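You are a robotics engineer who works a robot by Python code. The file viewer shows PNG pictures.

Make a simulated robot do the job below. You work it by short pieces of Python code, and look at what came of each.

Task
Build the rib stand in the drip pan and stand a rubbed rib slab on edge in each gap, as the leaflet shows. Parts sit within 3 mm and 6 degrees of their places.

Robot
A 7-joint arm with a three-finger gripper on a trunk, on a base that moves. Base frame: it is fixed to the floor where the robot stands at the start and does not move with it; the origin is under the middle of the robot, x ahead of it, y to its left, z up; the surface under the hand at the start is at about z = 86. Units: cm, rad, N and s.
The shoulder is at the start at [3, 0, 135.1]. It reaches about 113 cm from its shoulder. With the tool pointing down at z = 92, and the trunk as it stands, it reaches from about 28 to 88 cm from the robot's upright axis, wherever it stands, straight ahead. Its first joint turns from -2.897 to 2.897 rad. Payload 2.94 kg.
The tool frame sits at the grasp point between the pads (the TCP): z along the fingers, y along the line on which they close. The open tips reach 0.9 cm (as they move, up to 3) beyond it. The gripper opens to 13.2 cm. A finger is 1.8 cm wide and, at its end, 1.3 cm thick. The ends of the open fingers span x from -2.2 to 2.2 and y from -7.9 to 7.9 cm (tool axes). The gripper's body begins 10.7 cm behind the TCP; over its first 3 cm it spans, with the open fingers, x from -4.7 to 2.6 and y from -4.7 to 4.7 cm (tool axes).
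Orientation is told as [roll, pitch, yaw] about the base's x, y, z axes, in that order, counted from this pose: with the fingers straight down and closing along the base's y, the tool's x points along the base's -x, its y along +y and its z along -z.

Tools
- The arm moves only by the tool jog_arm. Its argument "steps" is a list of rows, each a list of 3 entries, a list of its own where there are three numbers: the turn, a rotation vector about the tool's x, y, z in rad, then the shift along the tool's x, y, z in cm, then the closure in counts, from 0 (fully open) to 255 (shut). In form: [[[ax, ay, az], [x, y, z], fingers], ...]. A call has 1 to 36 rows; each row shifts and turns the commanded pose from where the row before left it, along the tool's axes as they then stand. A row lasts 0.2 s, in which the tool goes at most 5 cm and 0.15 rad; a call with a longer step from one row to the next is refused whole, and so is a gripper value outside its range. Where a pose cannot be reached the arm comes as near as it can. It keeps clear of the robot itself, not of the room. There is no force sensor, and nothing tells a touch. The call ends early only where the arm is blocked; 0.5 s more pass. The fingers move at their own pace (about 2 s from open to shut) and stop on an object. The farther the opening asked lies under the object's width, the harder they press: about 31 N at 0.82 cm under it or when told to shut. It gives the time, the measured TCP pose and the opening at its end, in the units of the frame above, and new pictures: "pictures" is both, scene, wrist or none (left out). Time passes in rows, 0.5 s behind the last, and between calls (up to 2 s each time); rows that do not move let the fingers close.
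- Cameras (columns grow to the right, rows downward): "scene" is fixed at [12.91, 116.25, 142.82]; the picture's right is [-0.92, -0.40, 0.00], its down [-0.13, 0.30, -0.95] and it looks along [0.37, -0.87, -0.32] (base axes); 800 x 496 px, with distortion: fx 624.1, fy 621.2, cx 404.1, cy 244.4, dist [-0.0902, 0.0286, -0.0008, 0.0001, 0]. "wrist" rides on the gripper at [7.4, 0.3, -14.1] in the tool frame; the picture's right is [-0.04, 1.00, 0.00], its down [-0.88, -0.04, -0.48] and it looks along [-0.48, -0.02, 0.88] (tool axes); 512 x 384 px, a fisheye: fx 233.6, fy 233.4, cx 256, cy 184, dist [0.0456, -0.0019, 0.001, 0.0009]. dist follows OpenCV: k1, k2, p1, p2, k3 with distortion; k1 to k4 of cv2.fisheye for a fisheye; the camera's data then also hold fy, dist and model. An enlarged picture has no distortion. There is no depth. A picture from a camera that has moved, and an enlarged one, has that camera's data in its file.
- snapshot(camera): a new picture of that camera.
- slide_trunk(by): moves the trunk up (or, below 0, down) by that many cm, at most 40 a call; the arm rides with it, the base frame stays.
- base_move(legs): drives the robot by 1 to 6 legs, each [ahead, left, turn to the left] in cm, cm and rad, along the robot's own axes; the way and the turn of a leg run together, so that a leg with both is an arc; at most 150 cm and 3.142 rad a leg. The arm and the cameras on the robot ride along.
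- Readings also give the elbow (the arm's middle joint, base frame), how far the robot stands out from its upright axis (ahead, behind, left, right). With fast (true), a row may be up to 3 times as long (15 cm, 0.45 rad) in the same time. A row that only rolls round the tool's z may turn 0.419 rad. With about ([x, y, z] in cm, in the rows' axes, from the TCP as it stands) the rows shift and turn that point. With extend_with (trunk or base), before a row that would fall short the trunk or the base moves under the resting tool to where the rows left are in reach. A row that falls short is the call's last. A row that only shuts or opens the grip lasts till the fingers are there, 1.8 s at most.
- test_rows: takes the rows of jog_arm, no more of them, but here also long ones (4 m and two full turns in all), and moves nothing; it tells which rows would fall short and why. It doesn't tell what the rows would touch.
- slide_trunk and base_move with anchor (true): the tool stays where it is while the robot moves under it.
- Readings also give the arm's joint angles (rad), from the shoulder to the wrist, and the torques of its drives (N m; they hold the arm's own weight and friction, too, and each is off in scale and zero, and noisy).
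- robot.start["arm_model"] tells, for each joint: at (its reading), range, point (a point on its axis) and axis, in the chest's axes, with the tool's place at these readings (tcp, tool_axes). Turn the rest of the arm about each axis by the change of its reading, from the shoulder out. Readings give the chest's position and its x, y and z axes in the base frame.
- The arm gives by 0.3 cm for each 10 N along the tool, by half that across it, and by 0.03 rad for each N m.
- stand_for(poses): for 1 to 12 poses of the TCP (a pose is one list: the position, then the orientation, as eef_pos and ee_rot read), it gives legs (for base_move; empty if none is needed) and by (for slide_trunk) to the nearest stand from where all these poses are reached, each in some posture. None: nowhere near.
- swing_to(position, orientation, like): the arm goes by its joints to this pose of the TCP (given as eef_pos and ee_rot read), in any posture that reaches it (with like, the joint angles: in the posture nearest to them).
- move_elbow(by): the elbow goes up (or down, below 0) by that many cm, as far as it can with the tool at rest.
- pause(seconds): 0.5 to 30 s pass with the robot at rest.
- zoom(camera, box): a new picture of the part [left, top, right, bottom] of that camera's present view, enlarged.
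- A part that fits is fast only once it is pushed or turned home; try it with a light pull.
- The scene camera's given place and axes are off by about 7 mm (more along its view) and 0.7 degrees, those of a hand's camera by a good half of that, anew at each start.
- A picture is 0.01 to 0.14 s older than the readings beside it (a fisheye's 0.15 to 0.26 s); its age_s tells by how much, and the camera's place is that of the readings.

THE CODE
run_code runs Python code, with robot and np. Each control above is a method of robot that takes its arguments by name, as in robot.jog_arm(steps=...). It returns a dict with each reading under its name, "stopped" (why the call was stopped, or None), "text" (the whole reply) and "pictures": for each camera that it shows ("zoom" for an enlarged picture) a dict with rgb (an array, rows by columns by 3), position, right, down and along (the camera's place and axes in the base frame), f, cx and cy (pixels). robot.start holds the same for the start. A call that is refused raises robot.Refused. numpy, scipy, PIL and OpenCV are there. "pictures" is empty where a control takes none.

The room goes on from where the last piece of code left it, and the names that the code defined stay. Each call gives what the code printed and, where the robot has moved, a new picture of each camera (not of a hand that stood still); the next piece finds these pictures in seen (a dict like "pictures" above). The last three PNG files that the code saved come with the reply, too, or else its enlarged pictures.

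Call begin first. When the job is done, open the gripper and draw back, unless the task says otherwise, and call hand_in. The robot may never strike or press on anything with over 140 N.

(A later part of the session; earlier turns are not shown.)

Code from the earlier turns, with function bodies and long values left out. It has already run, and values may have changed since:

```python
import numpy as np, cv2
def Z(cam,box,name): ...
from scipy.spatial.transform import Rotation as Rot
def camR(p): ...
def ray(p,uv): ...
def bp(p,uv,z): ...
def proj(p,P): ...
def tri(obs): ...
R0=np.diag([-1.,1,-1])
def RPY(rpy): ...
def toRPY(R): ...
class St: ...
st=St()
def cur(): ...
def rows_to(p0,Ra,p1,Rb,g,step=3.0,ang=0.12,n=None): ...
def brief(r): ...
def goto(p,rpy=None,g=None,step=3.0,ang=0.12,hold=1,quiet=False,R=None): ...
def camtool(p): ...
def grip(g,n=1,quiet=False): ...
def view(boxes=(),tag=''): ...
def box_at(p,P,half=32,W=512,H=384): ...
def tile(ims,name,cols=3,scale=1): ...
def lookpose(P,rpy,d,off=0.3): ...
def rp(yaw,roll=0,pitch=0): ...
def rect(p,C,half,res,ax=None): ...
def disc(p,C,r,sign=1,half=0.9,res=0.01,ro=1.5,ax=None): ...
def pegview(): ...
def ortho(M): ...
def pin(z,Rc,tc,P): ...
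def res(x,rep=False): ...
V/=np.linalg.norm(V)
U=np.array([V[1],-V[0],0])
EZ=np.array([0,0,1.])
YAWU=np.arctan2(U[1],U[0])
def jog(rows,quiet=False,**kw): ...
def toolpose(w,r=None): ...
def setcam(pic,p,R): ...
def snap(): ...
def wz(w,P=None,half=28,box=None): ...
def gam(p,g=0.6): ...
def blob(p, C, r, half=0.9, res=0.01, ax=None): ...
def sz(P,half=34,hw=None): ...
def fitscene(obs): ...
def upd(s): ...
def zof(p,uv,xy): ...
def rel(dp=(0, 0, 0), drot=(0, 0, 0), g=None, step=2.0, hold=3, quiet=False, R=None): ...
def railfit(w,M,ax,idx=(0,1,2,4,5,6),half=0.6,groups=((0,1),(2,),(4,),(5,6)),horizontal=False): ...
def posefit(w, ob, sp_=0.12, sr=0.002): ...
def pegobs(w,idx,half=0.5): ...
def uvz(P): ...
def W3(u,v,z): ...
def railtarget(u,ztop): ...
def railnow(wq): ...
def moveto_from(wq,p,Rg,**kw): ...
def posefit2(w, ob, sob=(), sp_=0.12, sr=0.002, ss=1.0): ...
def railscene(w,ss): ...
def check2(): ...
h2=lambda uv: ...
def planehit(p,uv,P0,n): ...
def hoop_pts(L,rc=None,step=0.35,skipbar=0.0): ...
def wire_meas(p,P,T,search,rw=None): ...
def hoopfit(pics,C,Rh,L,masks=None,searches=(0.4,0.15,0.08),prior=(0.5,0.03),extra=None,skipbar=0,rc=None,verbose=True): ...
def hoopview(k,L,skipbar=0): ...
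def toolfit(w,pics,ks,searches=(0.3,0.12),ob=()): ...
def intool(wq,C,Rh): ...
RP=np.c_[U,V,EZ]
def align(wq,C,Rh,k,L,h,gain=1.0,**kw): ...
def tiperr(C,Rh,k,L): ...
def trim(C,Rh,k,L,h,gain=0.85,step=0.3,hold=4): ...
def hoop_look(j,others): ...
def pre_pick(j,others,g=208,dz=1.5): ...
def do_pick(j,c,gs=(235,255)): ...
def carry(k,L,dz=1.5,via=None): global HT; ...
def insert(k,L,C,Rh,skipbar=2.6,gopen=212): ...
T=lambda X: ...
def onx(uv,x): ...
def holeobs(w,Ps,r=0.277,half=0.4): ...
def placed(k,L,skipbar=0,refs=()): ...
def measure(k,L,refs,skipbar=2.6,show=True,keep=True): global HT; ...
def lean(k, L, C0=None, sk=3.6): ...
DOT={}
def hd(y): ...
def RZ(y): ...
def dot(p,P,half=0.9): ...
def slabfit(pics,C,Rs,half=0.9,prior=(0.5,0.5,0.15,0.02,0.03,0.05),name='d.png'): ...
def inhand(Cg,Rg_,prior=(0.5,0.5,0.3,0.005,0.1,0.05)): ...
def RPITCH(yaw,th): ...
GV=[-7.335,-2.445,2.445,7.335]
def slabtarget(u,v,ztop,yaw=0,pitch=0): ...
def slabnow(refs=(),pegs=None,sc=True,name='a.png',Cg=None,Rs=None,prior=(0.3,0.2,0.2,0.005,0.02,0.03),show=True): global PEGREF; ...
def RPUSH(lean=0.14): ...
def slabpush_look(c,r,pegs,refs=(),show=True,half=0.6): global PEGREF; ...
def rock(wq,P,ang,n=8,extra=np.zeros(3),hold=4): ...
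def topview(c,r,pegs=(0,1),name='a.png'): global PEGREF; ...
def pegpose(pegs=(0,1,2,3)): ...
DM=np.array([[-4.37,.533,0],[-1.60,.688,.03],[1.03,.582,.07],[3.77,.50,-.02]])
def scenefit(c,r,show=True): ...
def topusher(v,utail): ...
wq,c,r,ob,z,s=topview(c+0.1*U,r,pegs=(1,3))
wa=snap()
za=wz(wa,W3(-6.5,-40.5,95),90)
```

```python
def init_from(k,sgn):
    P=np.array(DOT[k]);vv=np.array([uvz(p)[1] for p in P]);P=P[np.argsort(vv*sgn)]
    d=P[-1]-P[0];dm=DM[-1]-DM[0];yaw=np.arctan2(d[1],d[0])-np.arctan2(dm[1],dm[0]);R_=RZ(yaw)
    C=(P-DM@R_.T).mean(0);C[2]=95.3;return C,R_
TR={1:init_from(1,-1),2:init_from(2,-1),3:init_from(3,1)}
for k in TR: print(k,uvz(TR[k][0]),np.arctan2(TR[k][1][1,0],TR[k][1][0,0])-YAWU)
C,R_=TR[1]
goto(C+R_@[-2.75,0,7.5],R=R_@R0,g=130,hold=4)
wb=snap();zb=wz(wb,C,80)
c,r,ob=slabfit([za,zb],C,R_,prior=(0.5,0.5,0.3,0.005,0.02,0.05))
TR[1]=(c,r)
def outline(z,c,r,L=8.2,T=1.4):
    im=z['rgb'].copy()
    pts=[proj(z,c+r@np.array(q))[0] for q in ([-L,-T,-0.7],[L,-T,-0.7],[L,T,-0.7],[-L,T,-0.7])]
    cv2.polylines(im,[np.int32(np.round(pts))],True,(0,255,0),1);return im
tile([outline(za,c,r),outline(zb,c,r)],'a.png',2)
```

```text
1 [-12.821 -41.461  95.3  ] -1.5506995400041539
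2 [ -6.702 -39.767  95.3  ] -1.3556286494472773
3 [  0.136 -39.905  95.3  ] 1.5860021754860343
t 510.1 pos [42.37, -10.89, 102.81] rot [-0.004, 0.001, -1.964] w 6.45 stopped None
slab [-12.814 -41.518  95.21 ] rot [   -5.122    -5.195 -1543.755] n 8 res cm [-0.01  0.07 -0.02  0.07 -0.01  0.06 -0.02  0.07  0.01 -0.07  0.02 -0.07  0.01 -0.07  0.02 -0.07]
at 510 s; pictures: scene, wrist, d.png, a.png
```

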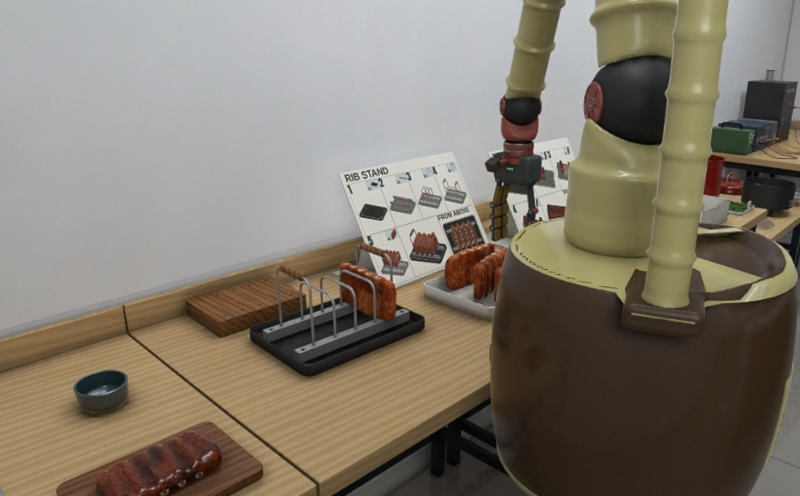

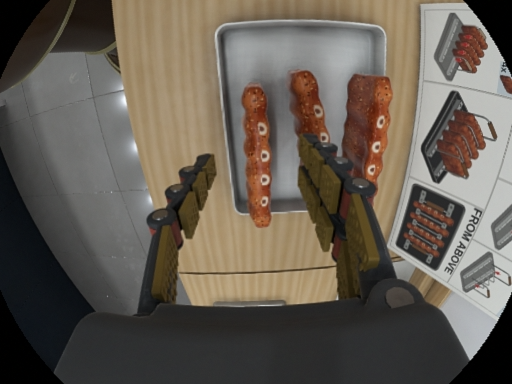

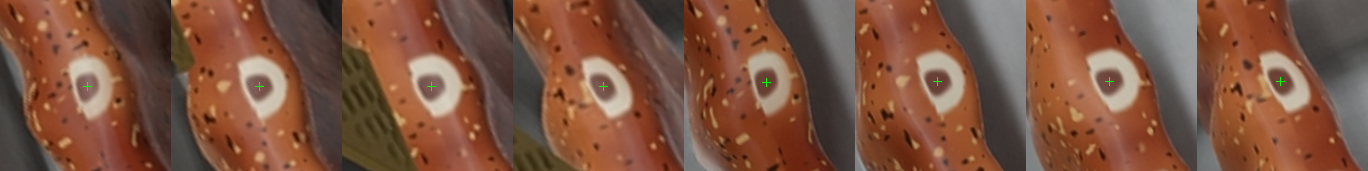

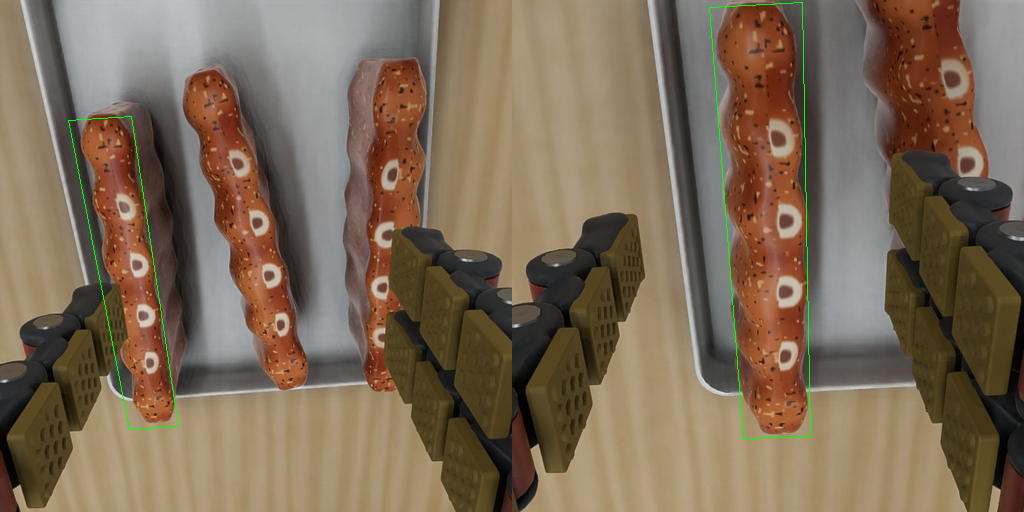

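```python
def flat(r): return RZ(np.arctan2(r[1,0],r[0,0]))
def gripose(c,r,lever=2.75,h=0.65,dy=0.0,dyaw=0.018):
    r=flat(r);return c+r@[-lever,dy,h],RZ(dyaw)@r@R0
c,r=TR[1];c[2]=95.28
p,Rg=gripose(c,r,h=3.6)
goto(p,R=Rg,g=178,hold=5)
w=snap();z=wz(w,c-r[:,0]*2,75);c,r,ob=slabfit([z],c,flat(r),prior=(0.5,0.5,0.05,0.005,0.01,0.05))
print('in tool',w['tR'].T@(c-w['tp']))
tile([outline(z,c,r)],'a.png')
```

```text
t 511.6 pos [42.21, -11.08, 98.88] rot [-0.002, 0.0, -1.942] w 3.92 stopped None
slab [-12.803 -41.501  95.286] rot [   -1.558    -1.636 -1544.181] n 4 res cm [ 0.  0. -0.  0. -0. -0.  0. -0.]
in tool [-2.709 -0.046  3.661]
at 512 s; pictures: scene, wrist, d.png, a.png
```

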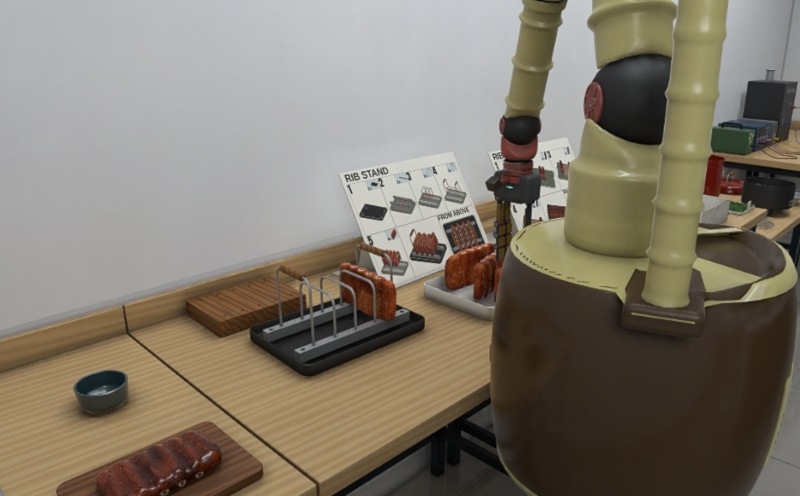

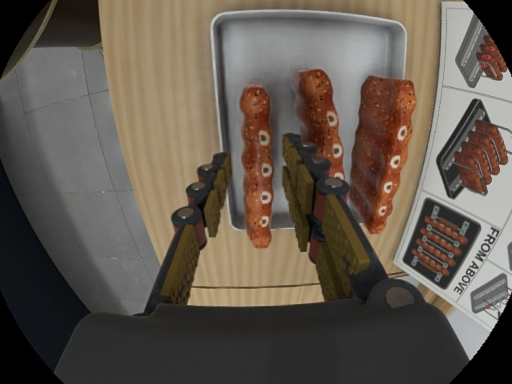

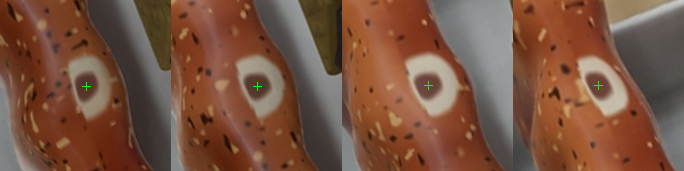

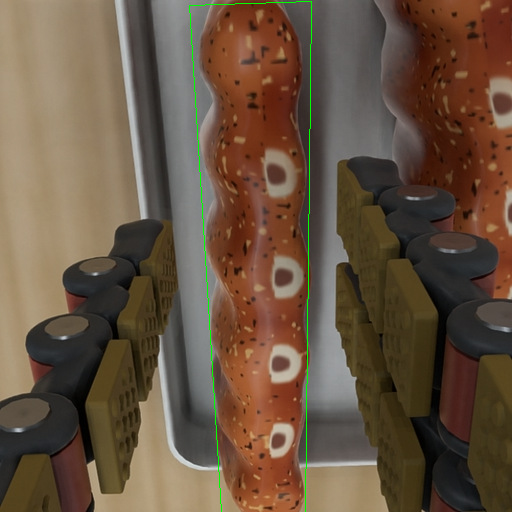

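```python
p,Rg=gripose(c,r,h=0.6)
moveto_from(w,p,Rg,step=1.0,hold=3)
grip(190,1,True);grip(197,1,True);grip(205,1,True);grip(255,2)
w,z,c1,r1,IH=inhand(c,flat(r),prior=(0.5,0.5,0.1,0.005,0.02,0.05))
rel(1.2*EZ,step=0.5,hold=4)
w,z,c1,r1,IH=inhand(c1+1.2*EZ,r1,prior=(0.3,0.3,0.2,0.005,0.1,0.05))
tile([z],'a.png')
```

```text
t 513.3 pos [42.32, -11.05, 95.84] rot [0.007, 0.002, -1.941] w 3.92 stopped None
t 517.1 pos [42.28, -11.18, 96.01] rot [0.005, -0.001, -1.934] w 2.72 stopped None
slab [-12.846 -41.612  95.286] rot [   -0.589    -0.576 -1537.778] n 4 res cm [ 0. -0. -0.  0. -0. -0.  0. -0.]
in tool [-2.741 -0.149  0.658] [ -5.505   0.265 -15.883]
t 518.6 pos [42.38, -11.17, 97.23] rot [0.005, 0.001, -1.934] w 2.72 stopped None
slab [-12.718 -41.598  96.502] rot [   -4.567    -4.684 -1537.415] n 4 res cm [ 0.    0.   -0.    0.   -0.   -0.01  0.    0.  ]
in tool [-2.779 -0.142  0.715] [ -4.703  -6.84  -16.216]
at 519 s; pictures: scene, wrist, d.png, a.png
```

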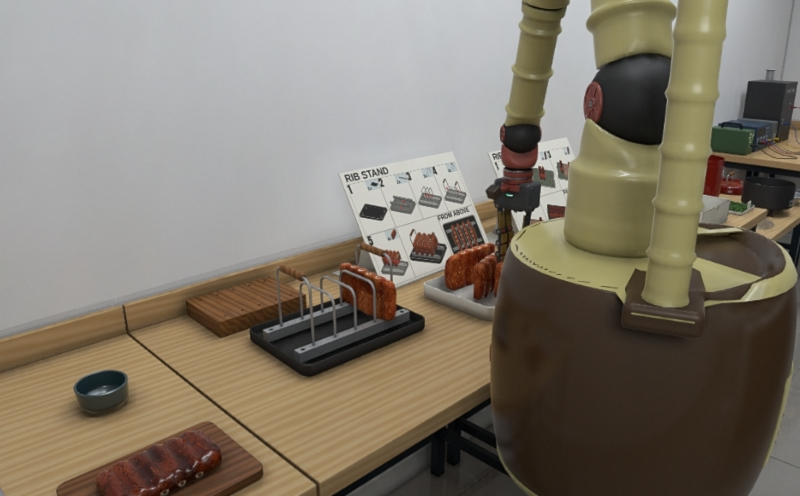

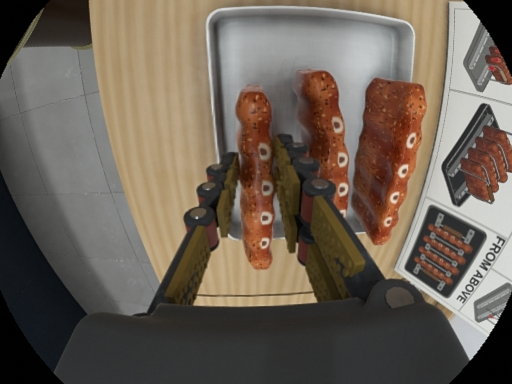

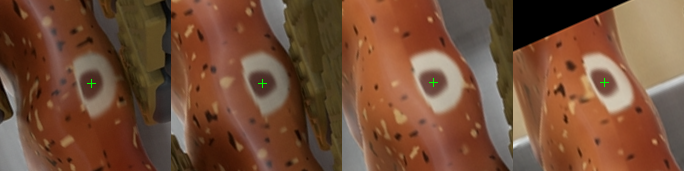

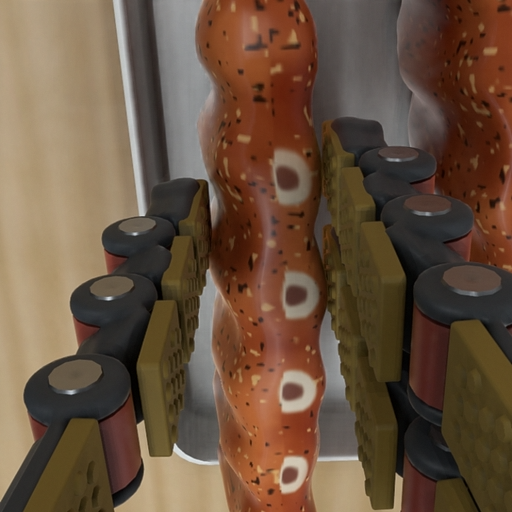

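```python
def carry(gap,zlift=106.5,u0=-18.5):
    p0,Ra=cur()
    goto(np.r_[p0[:2],zlift+0.6],step=1.5,hold=0,quiet=True)
    p,Rg=slabtarget(u0,-24,zlift)
    goto(p,R=Rg,step=2.0,ang=0.08,hold=0,quiet=True)
    p,Rg=slabtarget(u0,GV[gap],zlift-2)
    goto(p,R=Rg,step=2.0,hold=0,quiet=True)
    p,Rg=slabtarget(u0+1.5,GV[gap],100.8)
    goto(p,R=Rg,step=1.5,hold=5)
carry(1)
w=snap();w,z,c1,r1,IH=inhand(w['tp']+w['tR']@IH[0],w['tR']@IH[1],prior=(0.3,0.3,0.2,0.005,0.1,0.05))
wq,c,r,_=slabnow(pegs=[0,1])
```

```text
t 530.1 pos [50.61, 25.03, 101.63] rot [0.002, 0.01, -0.402] w 2.72 stopped None
slab [-16.981  -2.505 100.86 ] rot [-1.643  5.402 -4.368] n 4 res cm [ 0. -0. -0.  0. -0. -0.  0.  0.]
in tool [-2.778 -0.148  0.716] [ -4.694  -4.21  -15.228]
weak peg 0 0.47 0.15
posefit d [-0.009 -0.096 -0.027] [-0.388  0.174 -0.486] res (sigma) [-0.  0.]
by grip [-16.951  -2.598 100.833] [-2.067  5.405 -4.855]
slab [-16.968  -2.585 100.916] rot [-2.083 11.986 -4.588] n 6 res cm [0.02 0.02 0.01 0.03 0.01 0.02 0.02 0.02 0.05 0.03 0.04 0.03]
tcp [-19.724  -2.481 101.576] in tool [-2.761 -0.134  0.634]
at 530 s; pictures: scene, wrist, d.png, a.png
```

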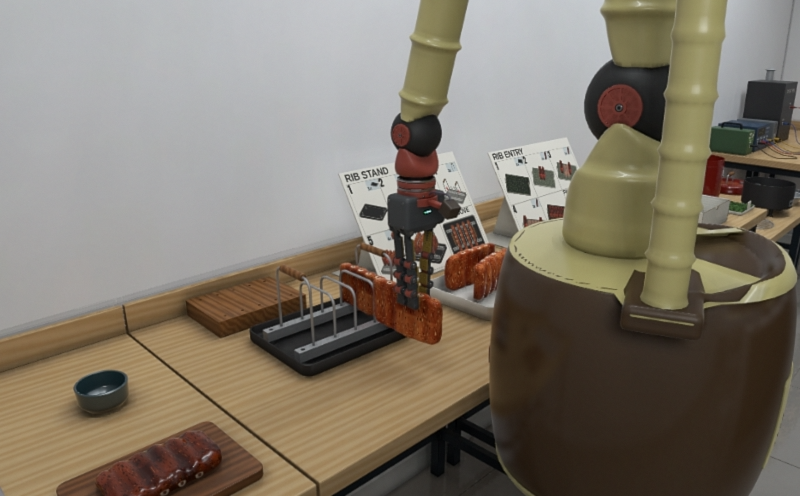

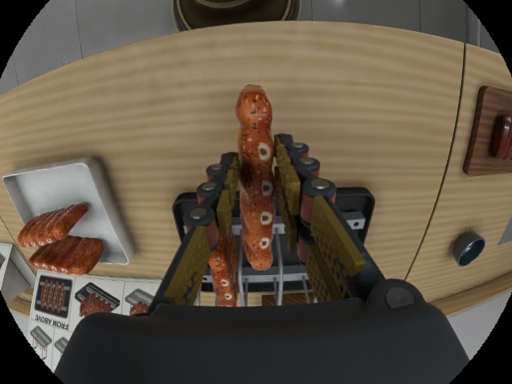

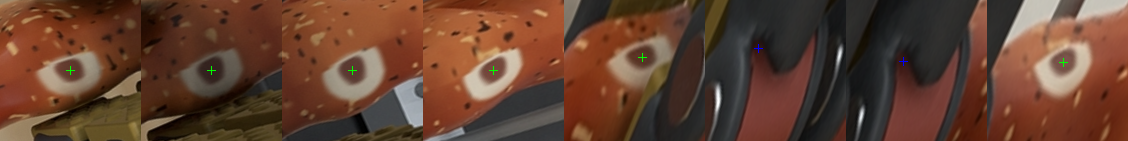

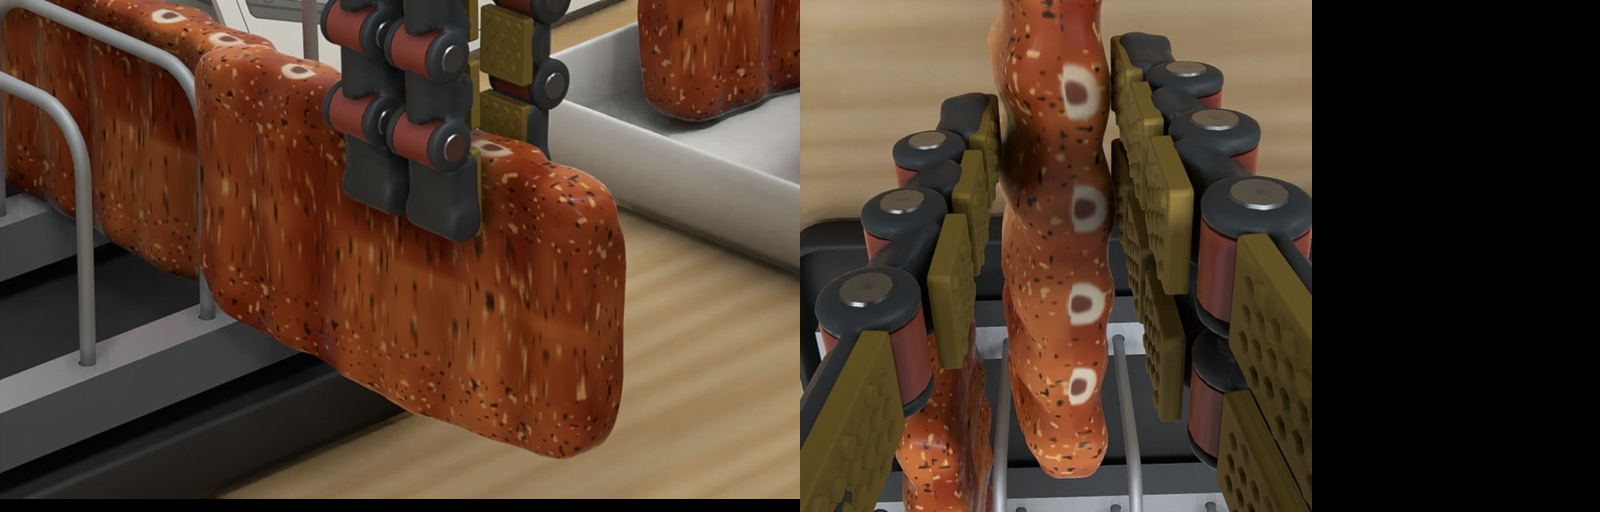

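```python
def shiftslab(wq,c,r,u,v,z,yaw=0.0,pitch=None,roll=False,**kw):
    # move so that the held slab gets to (u,v,z) with the yaw given
    ry=np.arctan2(*(RP.T@r)[[1,0],0])
    dR=RZ(yaw-ry)
    if pitch is not None:
        pt=-np.arcsin(r[2,0]);dR=Rot.from_rotvec((pitch-pt)*V).as_matrix()@dR
    p=W3(u,v,z)+dR@(wq['tp']-c)
    return moveto_from(wq,p,dR@wq['tR'],**kw)
shiftslab(wq,c,r,-15.5,GV[1]+0.1,98.7,yaw=-0.005,pitch=0.0,step=0.8,hold=2,quiet=True)
rel(4.5*U,step=0.75,hold=4)
wq,c,r,_=slabnow(pegs=[0,1])
```

```text
t 534.4 pos [56.07, 22.77, 99.4] rot [0.003, -0.006, -0.403] w 2.72 stopped None
posefit d [0.005 0.035 0.007] [-0.351  0.166  0.946] res (sigma) [ 0.   0.1  0.  -0.1]
by grip [-11.018  -2.274  98.726] [-2.775 -9.964 -3.977]
slab [-11.016  -2.267  98.754] rot [-2.791 -6.06  -3.724] n 6 res cm [0.01 0.01 0.   0.01 0.01 0.01 0.01 0.01 0.03 0.02 0.02 0.01]
tcp [-13.801  -2.159  99.427] in tool [-2.78  -0.14   0.689]
at 534 s; pictures: scene, wrist, d.png, a.png
```

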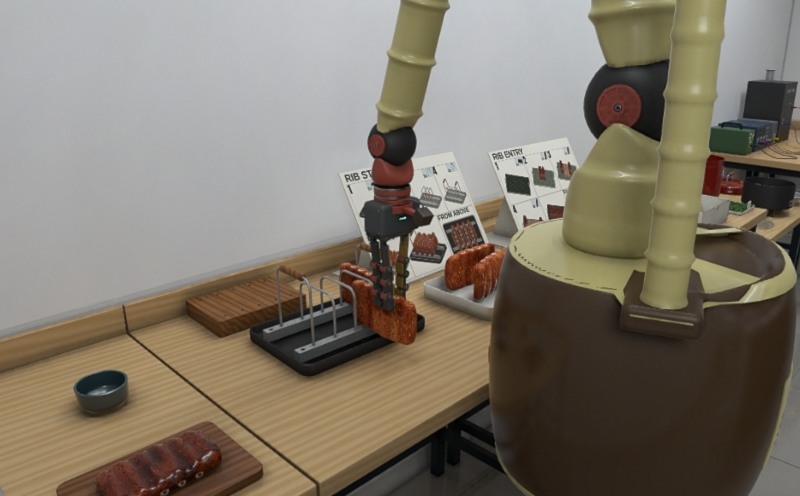

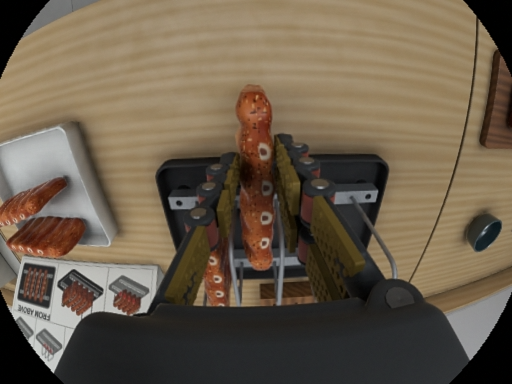

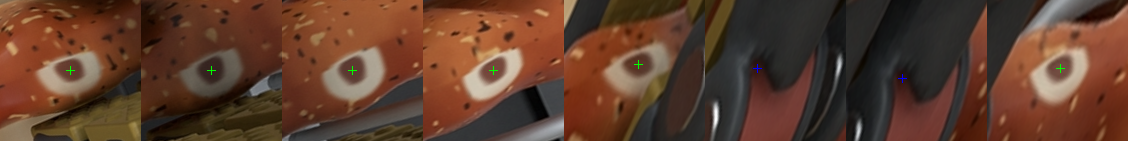

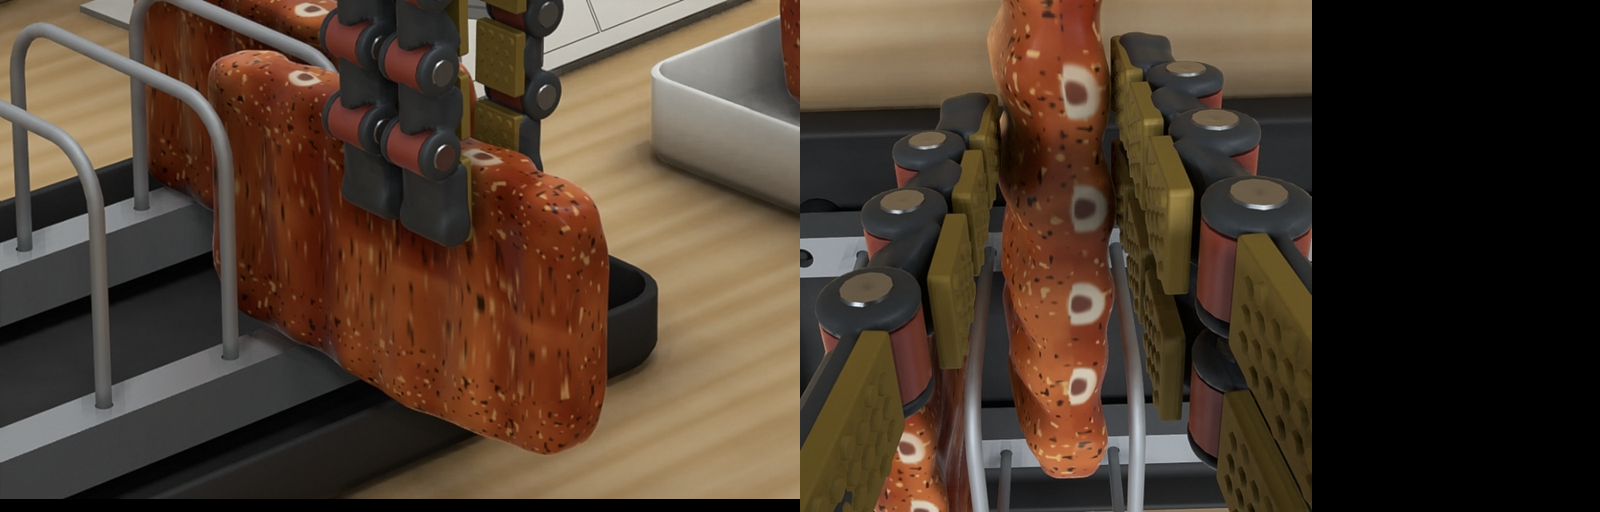

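```python
shiftslab(wq,c,r,-5.8,GV[1]+0.12,98.55,yaw=-0.005,pitch=0.0,step=0.6,hold=4);print(st.r['joint torques'])
wq,c,r,_=slabnow(pegs=[0,1])
```

```text
t 537.4 pos [60.86, 20.68, 99.14] rot [0.002, 0.002, -0.403] w 2.72 stopped None
[-0.24, -32.65, -12.96, -7.0, -0.52, -0.3, -0.24]
posefit d [ 0.023 -0.061  0.089] [-0.326 -0.076  0.324] res (sigma) [-0.  0.  0. -0.]
by grip [-5.718 -2.413 98.494] [-3.76  -1.681 -4.276]
slab [-5.711 -2.406 98.507] rot [-3.778  2.929 -3.612] n 6 res cm [ 0.01  0.01  0.    0.02  0.01  0.01  0.01 -0.    0.03  0.01  0.02  0.01]
tcp [-8.495 -2.297 99.218] in tool [-2.784 -0.141  0.704]
at 537 s; pictures: scene, wrist, d.png, a.png
```

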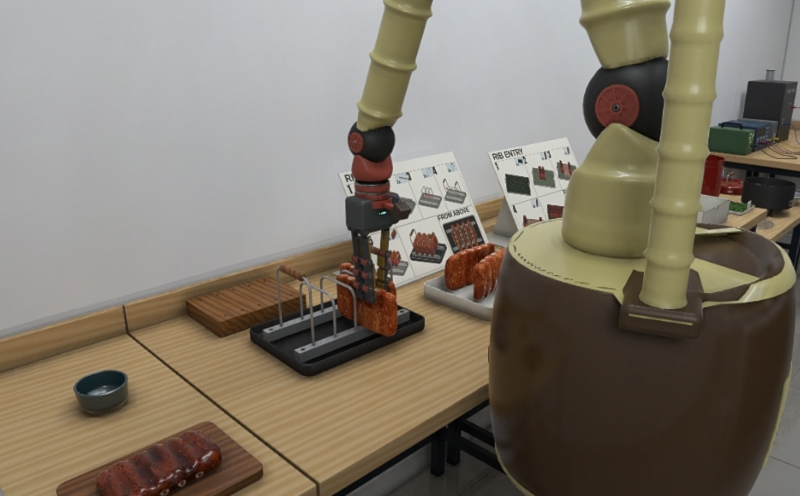

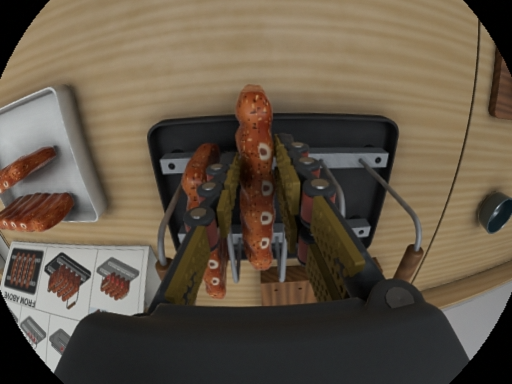

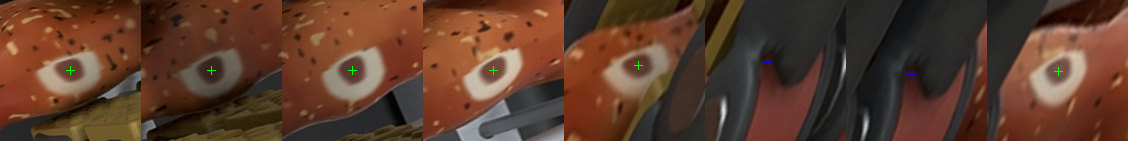

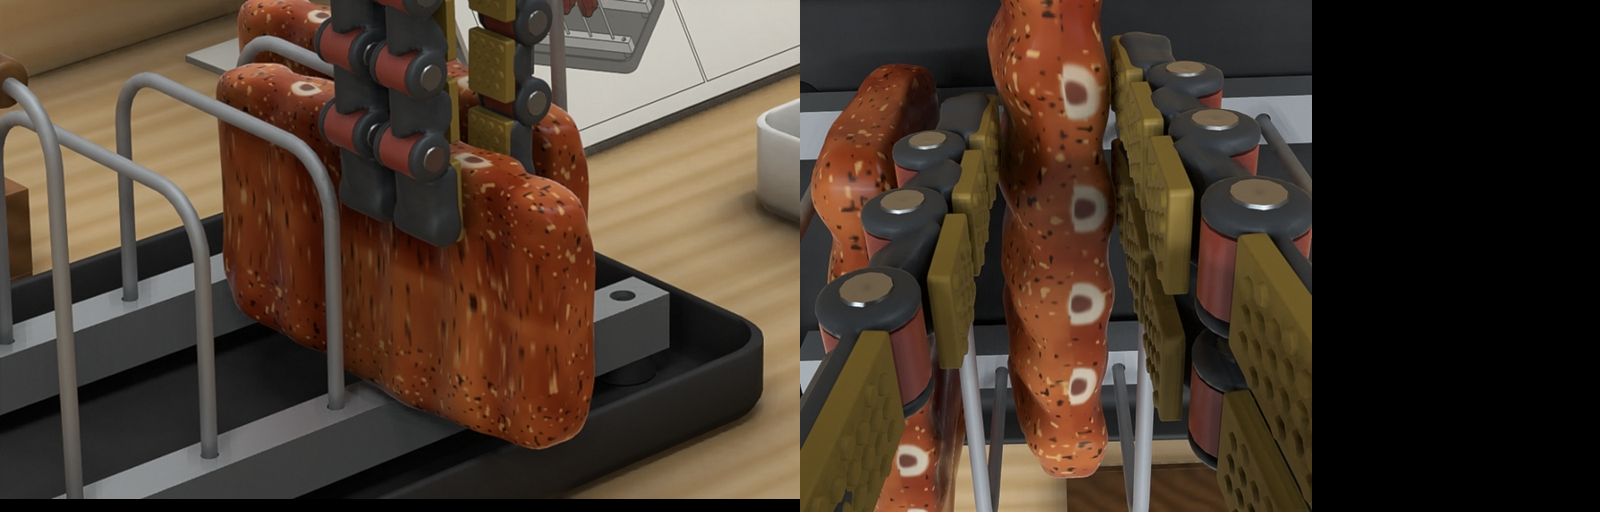

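```python
rel(-0.55*EZ+0.06*V,step=0.15,hold=4);print(st.r['joint torques'])
wq,c,r,_=slabnow(pegs=[0,1])
```

```text
t 539.1 pos [60.91, 20.74, 98.73] rot [0.0, -0.002, -0.401] w 2.72 stopped None
[-0.38, -29.1, -11.68, -6.57, -0.27, -0.15, -0.14]
posefit d [-0.01   0.012  0.016] [ 0.124 -0.029 -0.152] res (sigma) [-0. -0.  0.  0.]
by grip [-5.78  -2.3   98.055] [-4.335 -6.056 -4.254]
slab [-5.783 -2.293 98.09 ] rot [-4.353 -1.233 -3.514] n 6 res cm [0.02 0.01 0.01 0.02 0.01 0.02 0.01 0.01 0.04 0.02 0.02 0.01]
tcp [-8.561 -2.183 98.766] in tool [-2.775 -0.141  0.681]
at 539 s; pictures: scene, wrist, d.png, a.png
```

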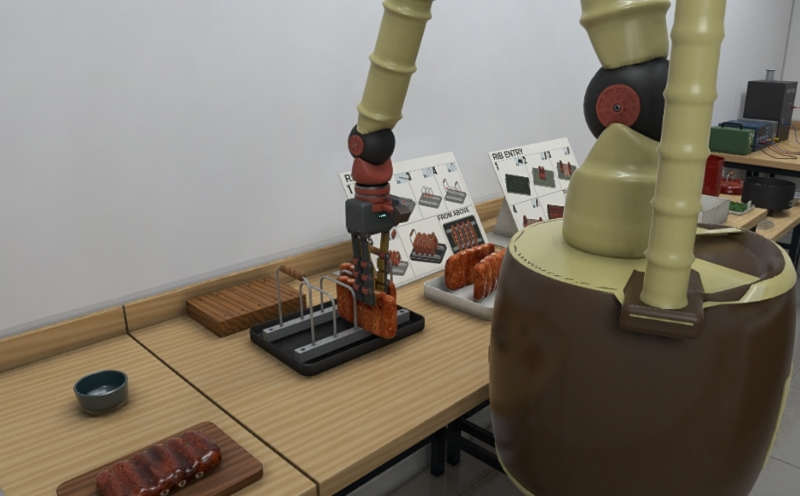

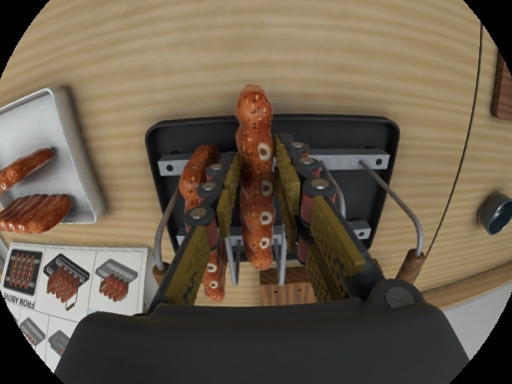

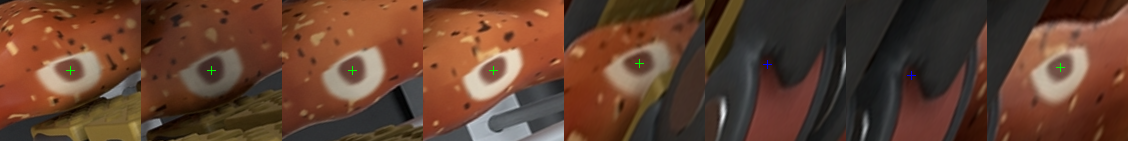

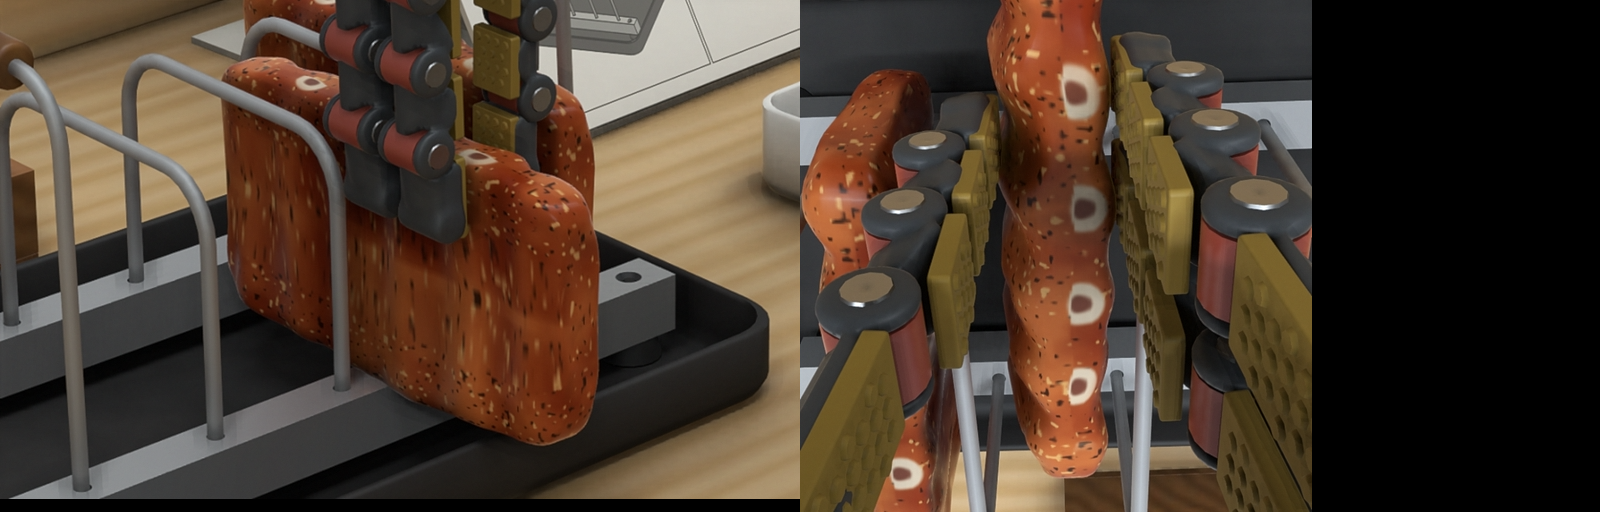

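```python
rel(-0.05*EZ,hold=1,quiet=True)
for g in (212,205,197): grip(g,2,True)
grip(190,3)
wq,c,r,_=slabnow(pegs=[0,1],Cg=c,Rs=r)
```

```text
t 542.9 pos [60.84, 20.79, 98.52] rot [0.004, 0.007, -0.404] w 3.34 stopped None
posefit d [ 0.037 -0.004  0.025] [-0.037 -0.107  0.128] res (sigma) [-0.  0.  0.  0.]
slab [-5.771 -2.311 98.091] rot [-4.37  -0.632 -5.679] n 6 res cm [0.01 0.01 0.01 0.01 0.01 0.01 0.01 0.01 0.03 0.01 0.02 0.01]
tcp [-8.601 -2.194 98.501] in tool [-2.831 -0.144  0.393]
at 543 s; pictures: scene, wrist, d.png, a.png
```

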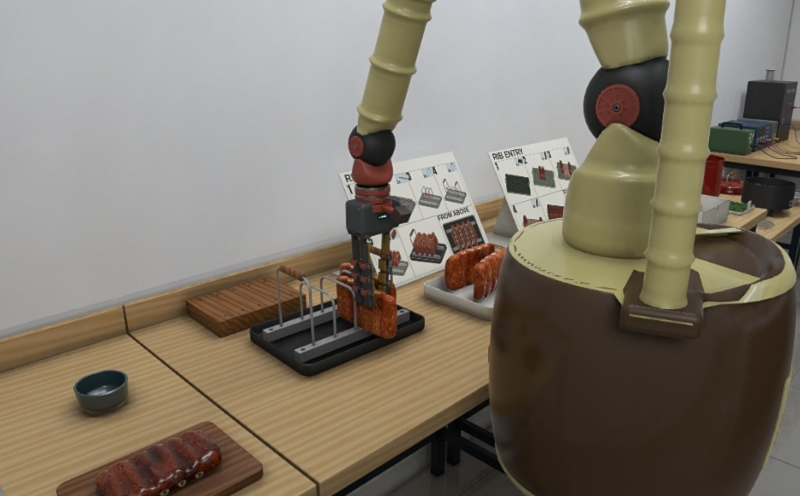

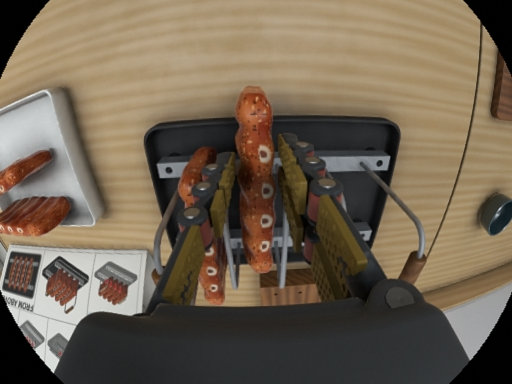

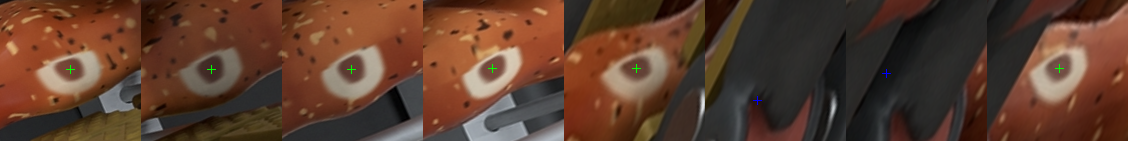

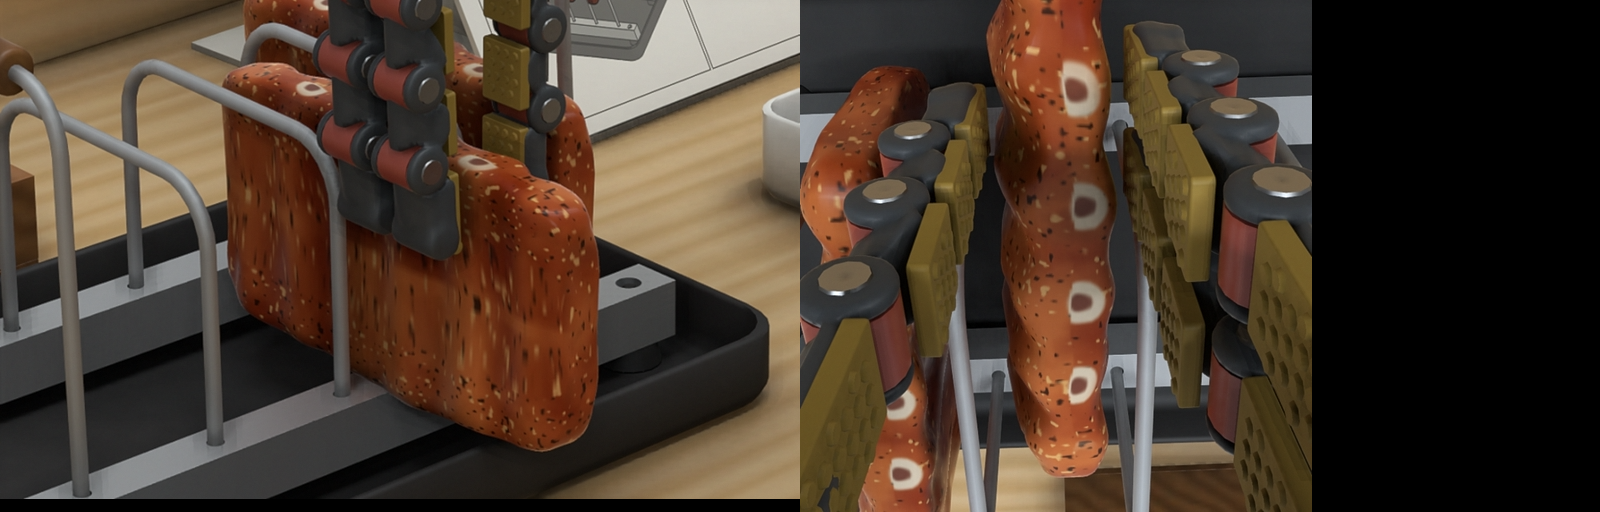

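```python
def deepgrip_approach(wq,c,r,dyaw=0.088,lever=6.15,g=165):
    rel(3.3*EZ,step=0.8,hold=0,quiet=True)
    p,Rg=gripose(c,r,lever=lever,h=3.8,dy=0.03,dyaw=dyaw)
    goto(p,R=Rg,g=g,step=1.5,hold=4,quiet=True)
    p,Rg=gripose(c,r,lever=lever,h=-4.9,dy=0.03,dyaw=dyaw)
    goto(p,R=Rg,step=1.2,hold=5)
deepgrip_approach(wq,c,r)
wq,c,r,_=slabnow(pegs=[1],Cg=c,Rs=r)
```

```text
t 548.6 pos [57.72, 21.93, 93.27] rot [-0.002, 0.0, -0.327] w 4.64 stopped None
posefit d [ 0.025 -0.056 -0.   ] [-0.061 -0.027 -0.257] res (sigma) [-0.  0.]
slab [-5.724 -2.333 98.072] rot [-4.37  -6.764 -2.069] n 4 res cm [-0.    0.01  0.   -0.    0.01  0.01 -0.   -0.  ]
tcp [-11.901  -2.386  93.173] in tool [-6.165 -0.479 -4.89 ]
at 549 s; pictures: scene, wrist, d.png, a.png
```

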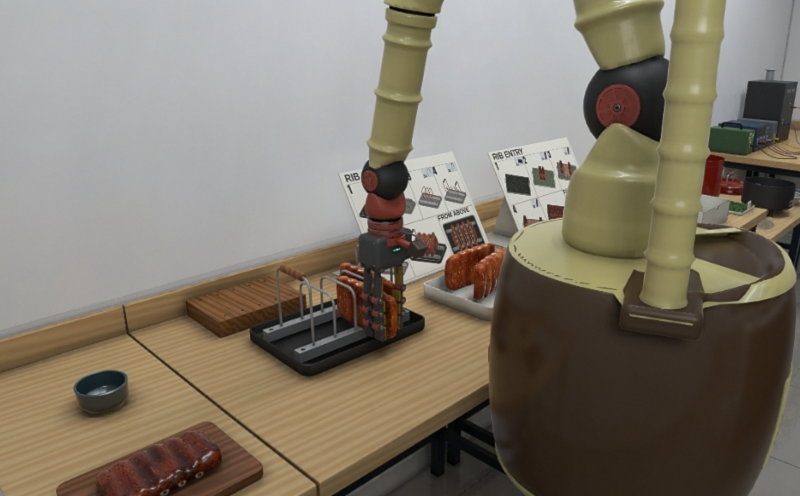

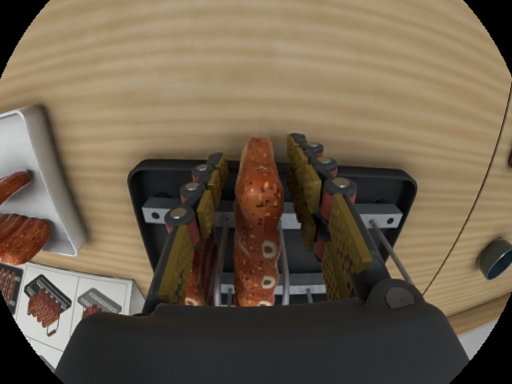

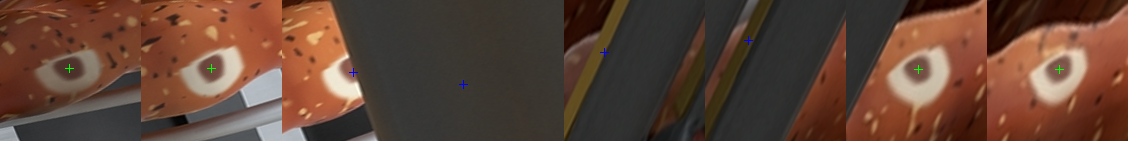

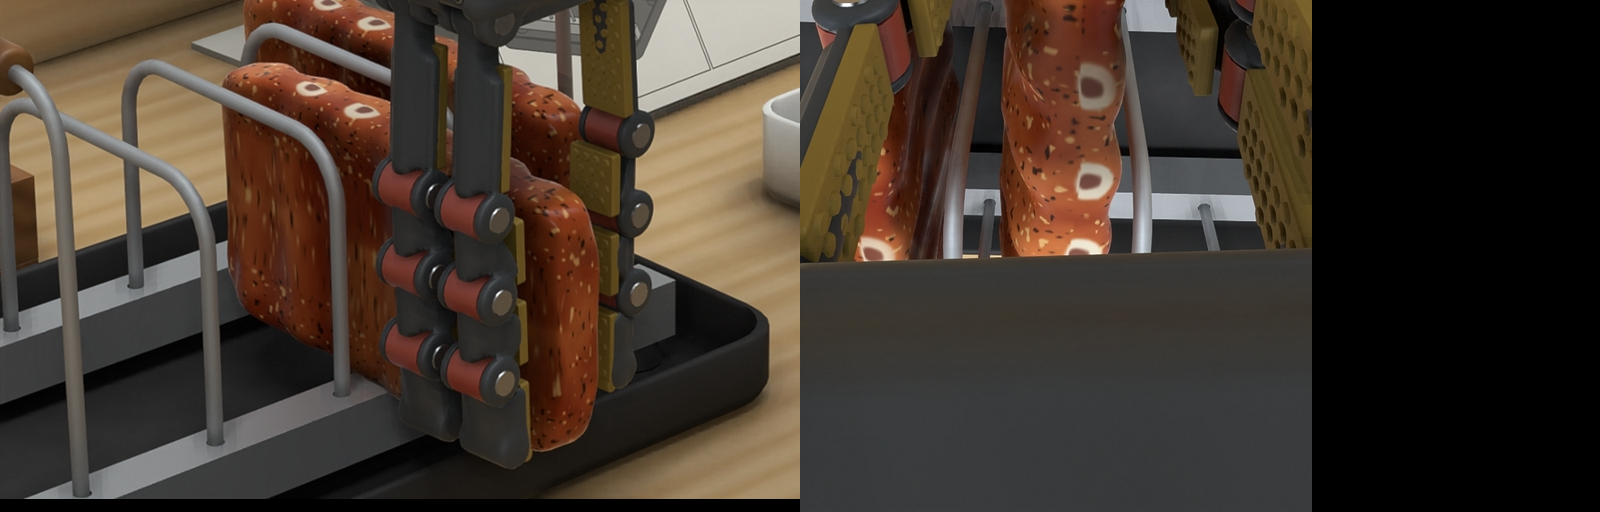

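```python
rel(0.1*V,hold=2,quiet=True)
for g in (182,190,197,204): grip(g,1,True)
grip(255,2);print(st.r['joint torques'])
wq,c,r,_=slabnow(pegs=[1],Cg=c,Rs=r)
IH=(wq['tR'].T@(c-wq['tp']),wq['tR'].T@r)
```

```text
t 554.0 pos [57.7, 22.2, 93.14] rot [0.001, 0.001, -0.33] w 2.61 stopped None
[0.43, -30.4, -11.7, -6.14, -0.15, -0.1, -0.03]
posefit d [ 0.093 -0.09   0.053] [ 0.058 -0.273 -0.568] res (sigma) [-0.  0.]
slab [-5.725 -2.317 98.068] rot [ -4.3   -8.85 -11.76] n 4 res cm [-0.    0.01  0.01 -0.01  0.01  0.01 -0.   -0.01]
tcp [-11.895  -2.27   93.183] in tool [-6.141 -0.546 -4.891]
at 554 s; pictures: scene, wrist, d.png, a.png
```

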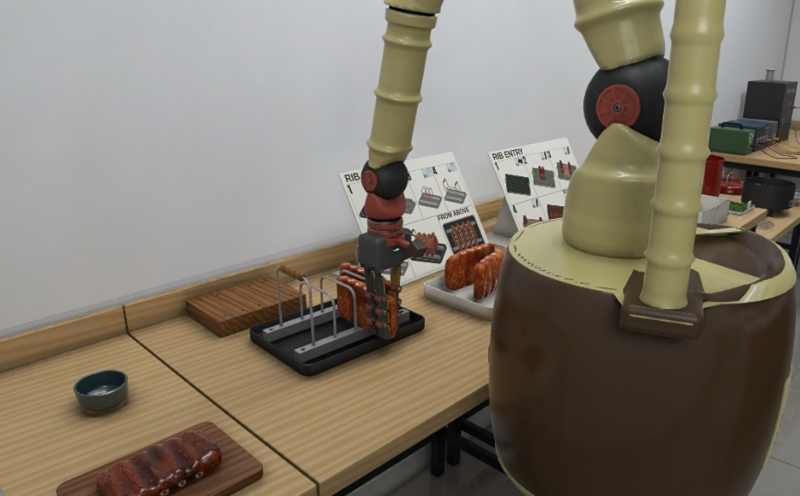

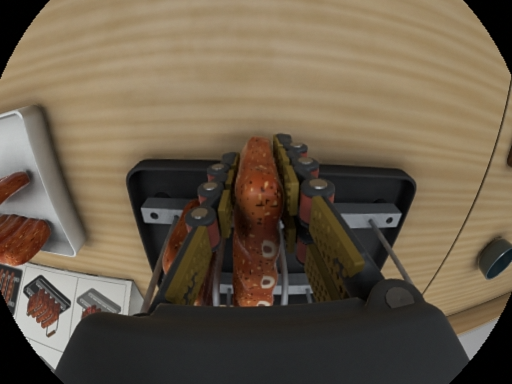

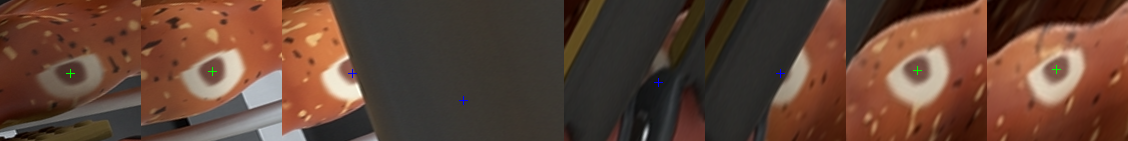

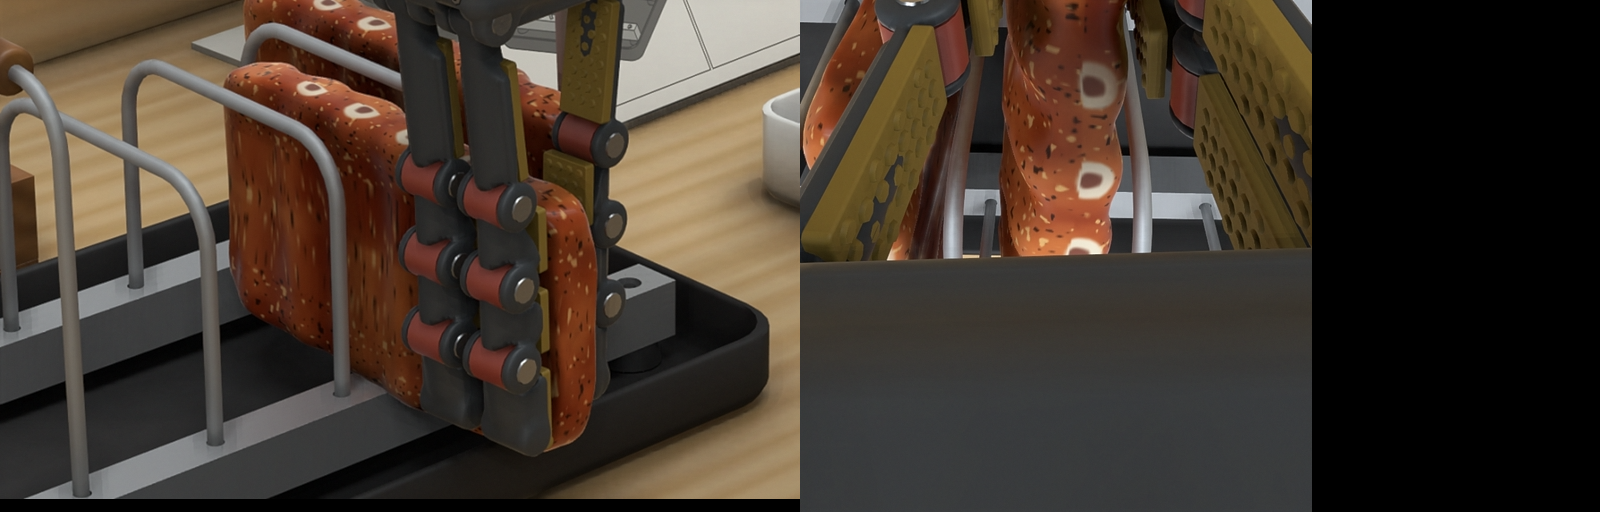

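```python
rel(0.5*EZ,step=0.15,hold=4);print(st.r['joint torques'])
wq,c,r,_=slabnow(pegs=[1],prior=(0.3,0.2,0.3,0.005,0.06,0.03))
```

```text
t 555.7 pos [57.89, 21.92, 93.62] rot [0.001, 0.002, -0.33] w 2.57 stopped None
[0.5, -30.08, -10.99, -4.97, -0.25, -0.09, -0.33]
posefit d [-0.001  0.077  0.034] [ 0.195 -0.109  0.25 ] res (sigma) [ 0. -0.]
by grip [-5.662 -2.278 98.504] [ -4.341  -8.212 -10.994]
slab [-5.196 -2.457 98.178] rot [ -3.875  67.717 -40.901] n 3 res cm [-0.01 -0.    0.02  0.    0.01 -0.  ]
tcp [-11.835  -2.236  93.623] in tool [-6.591 -0.764 -4.565]
at 556 s; pictures: scene, wrist, d.png, a.png
```

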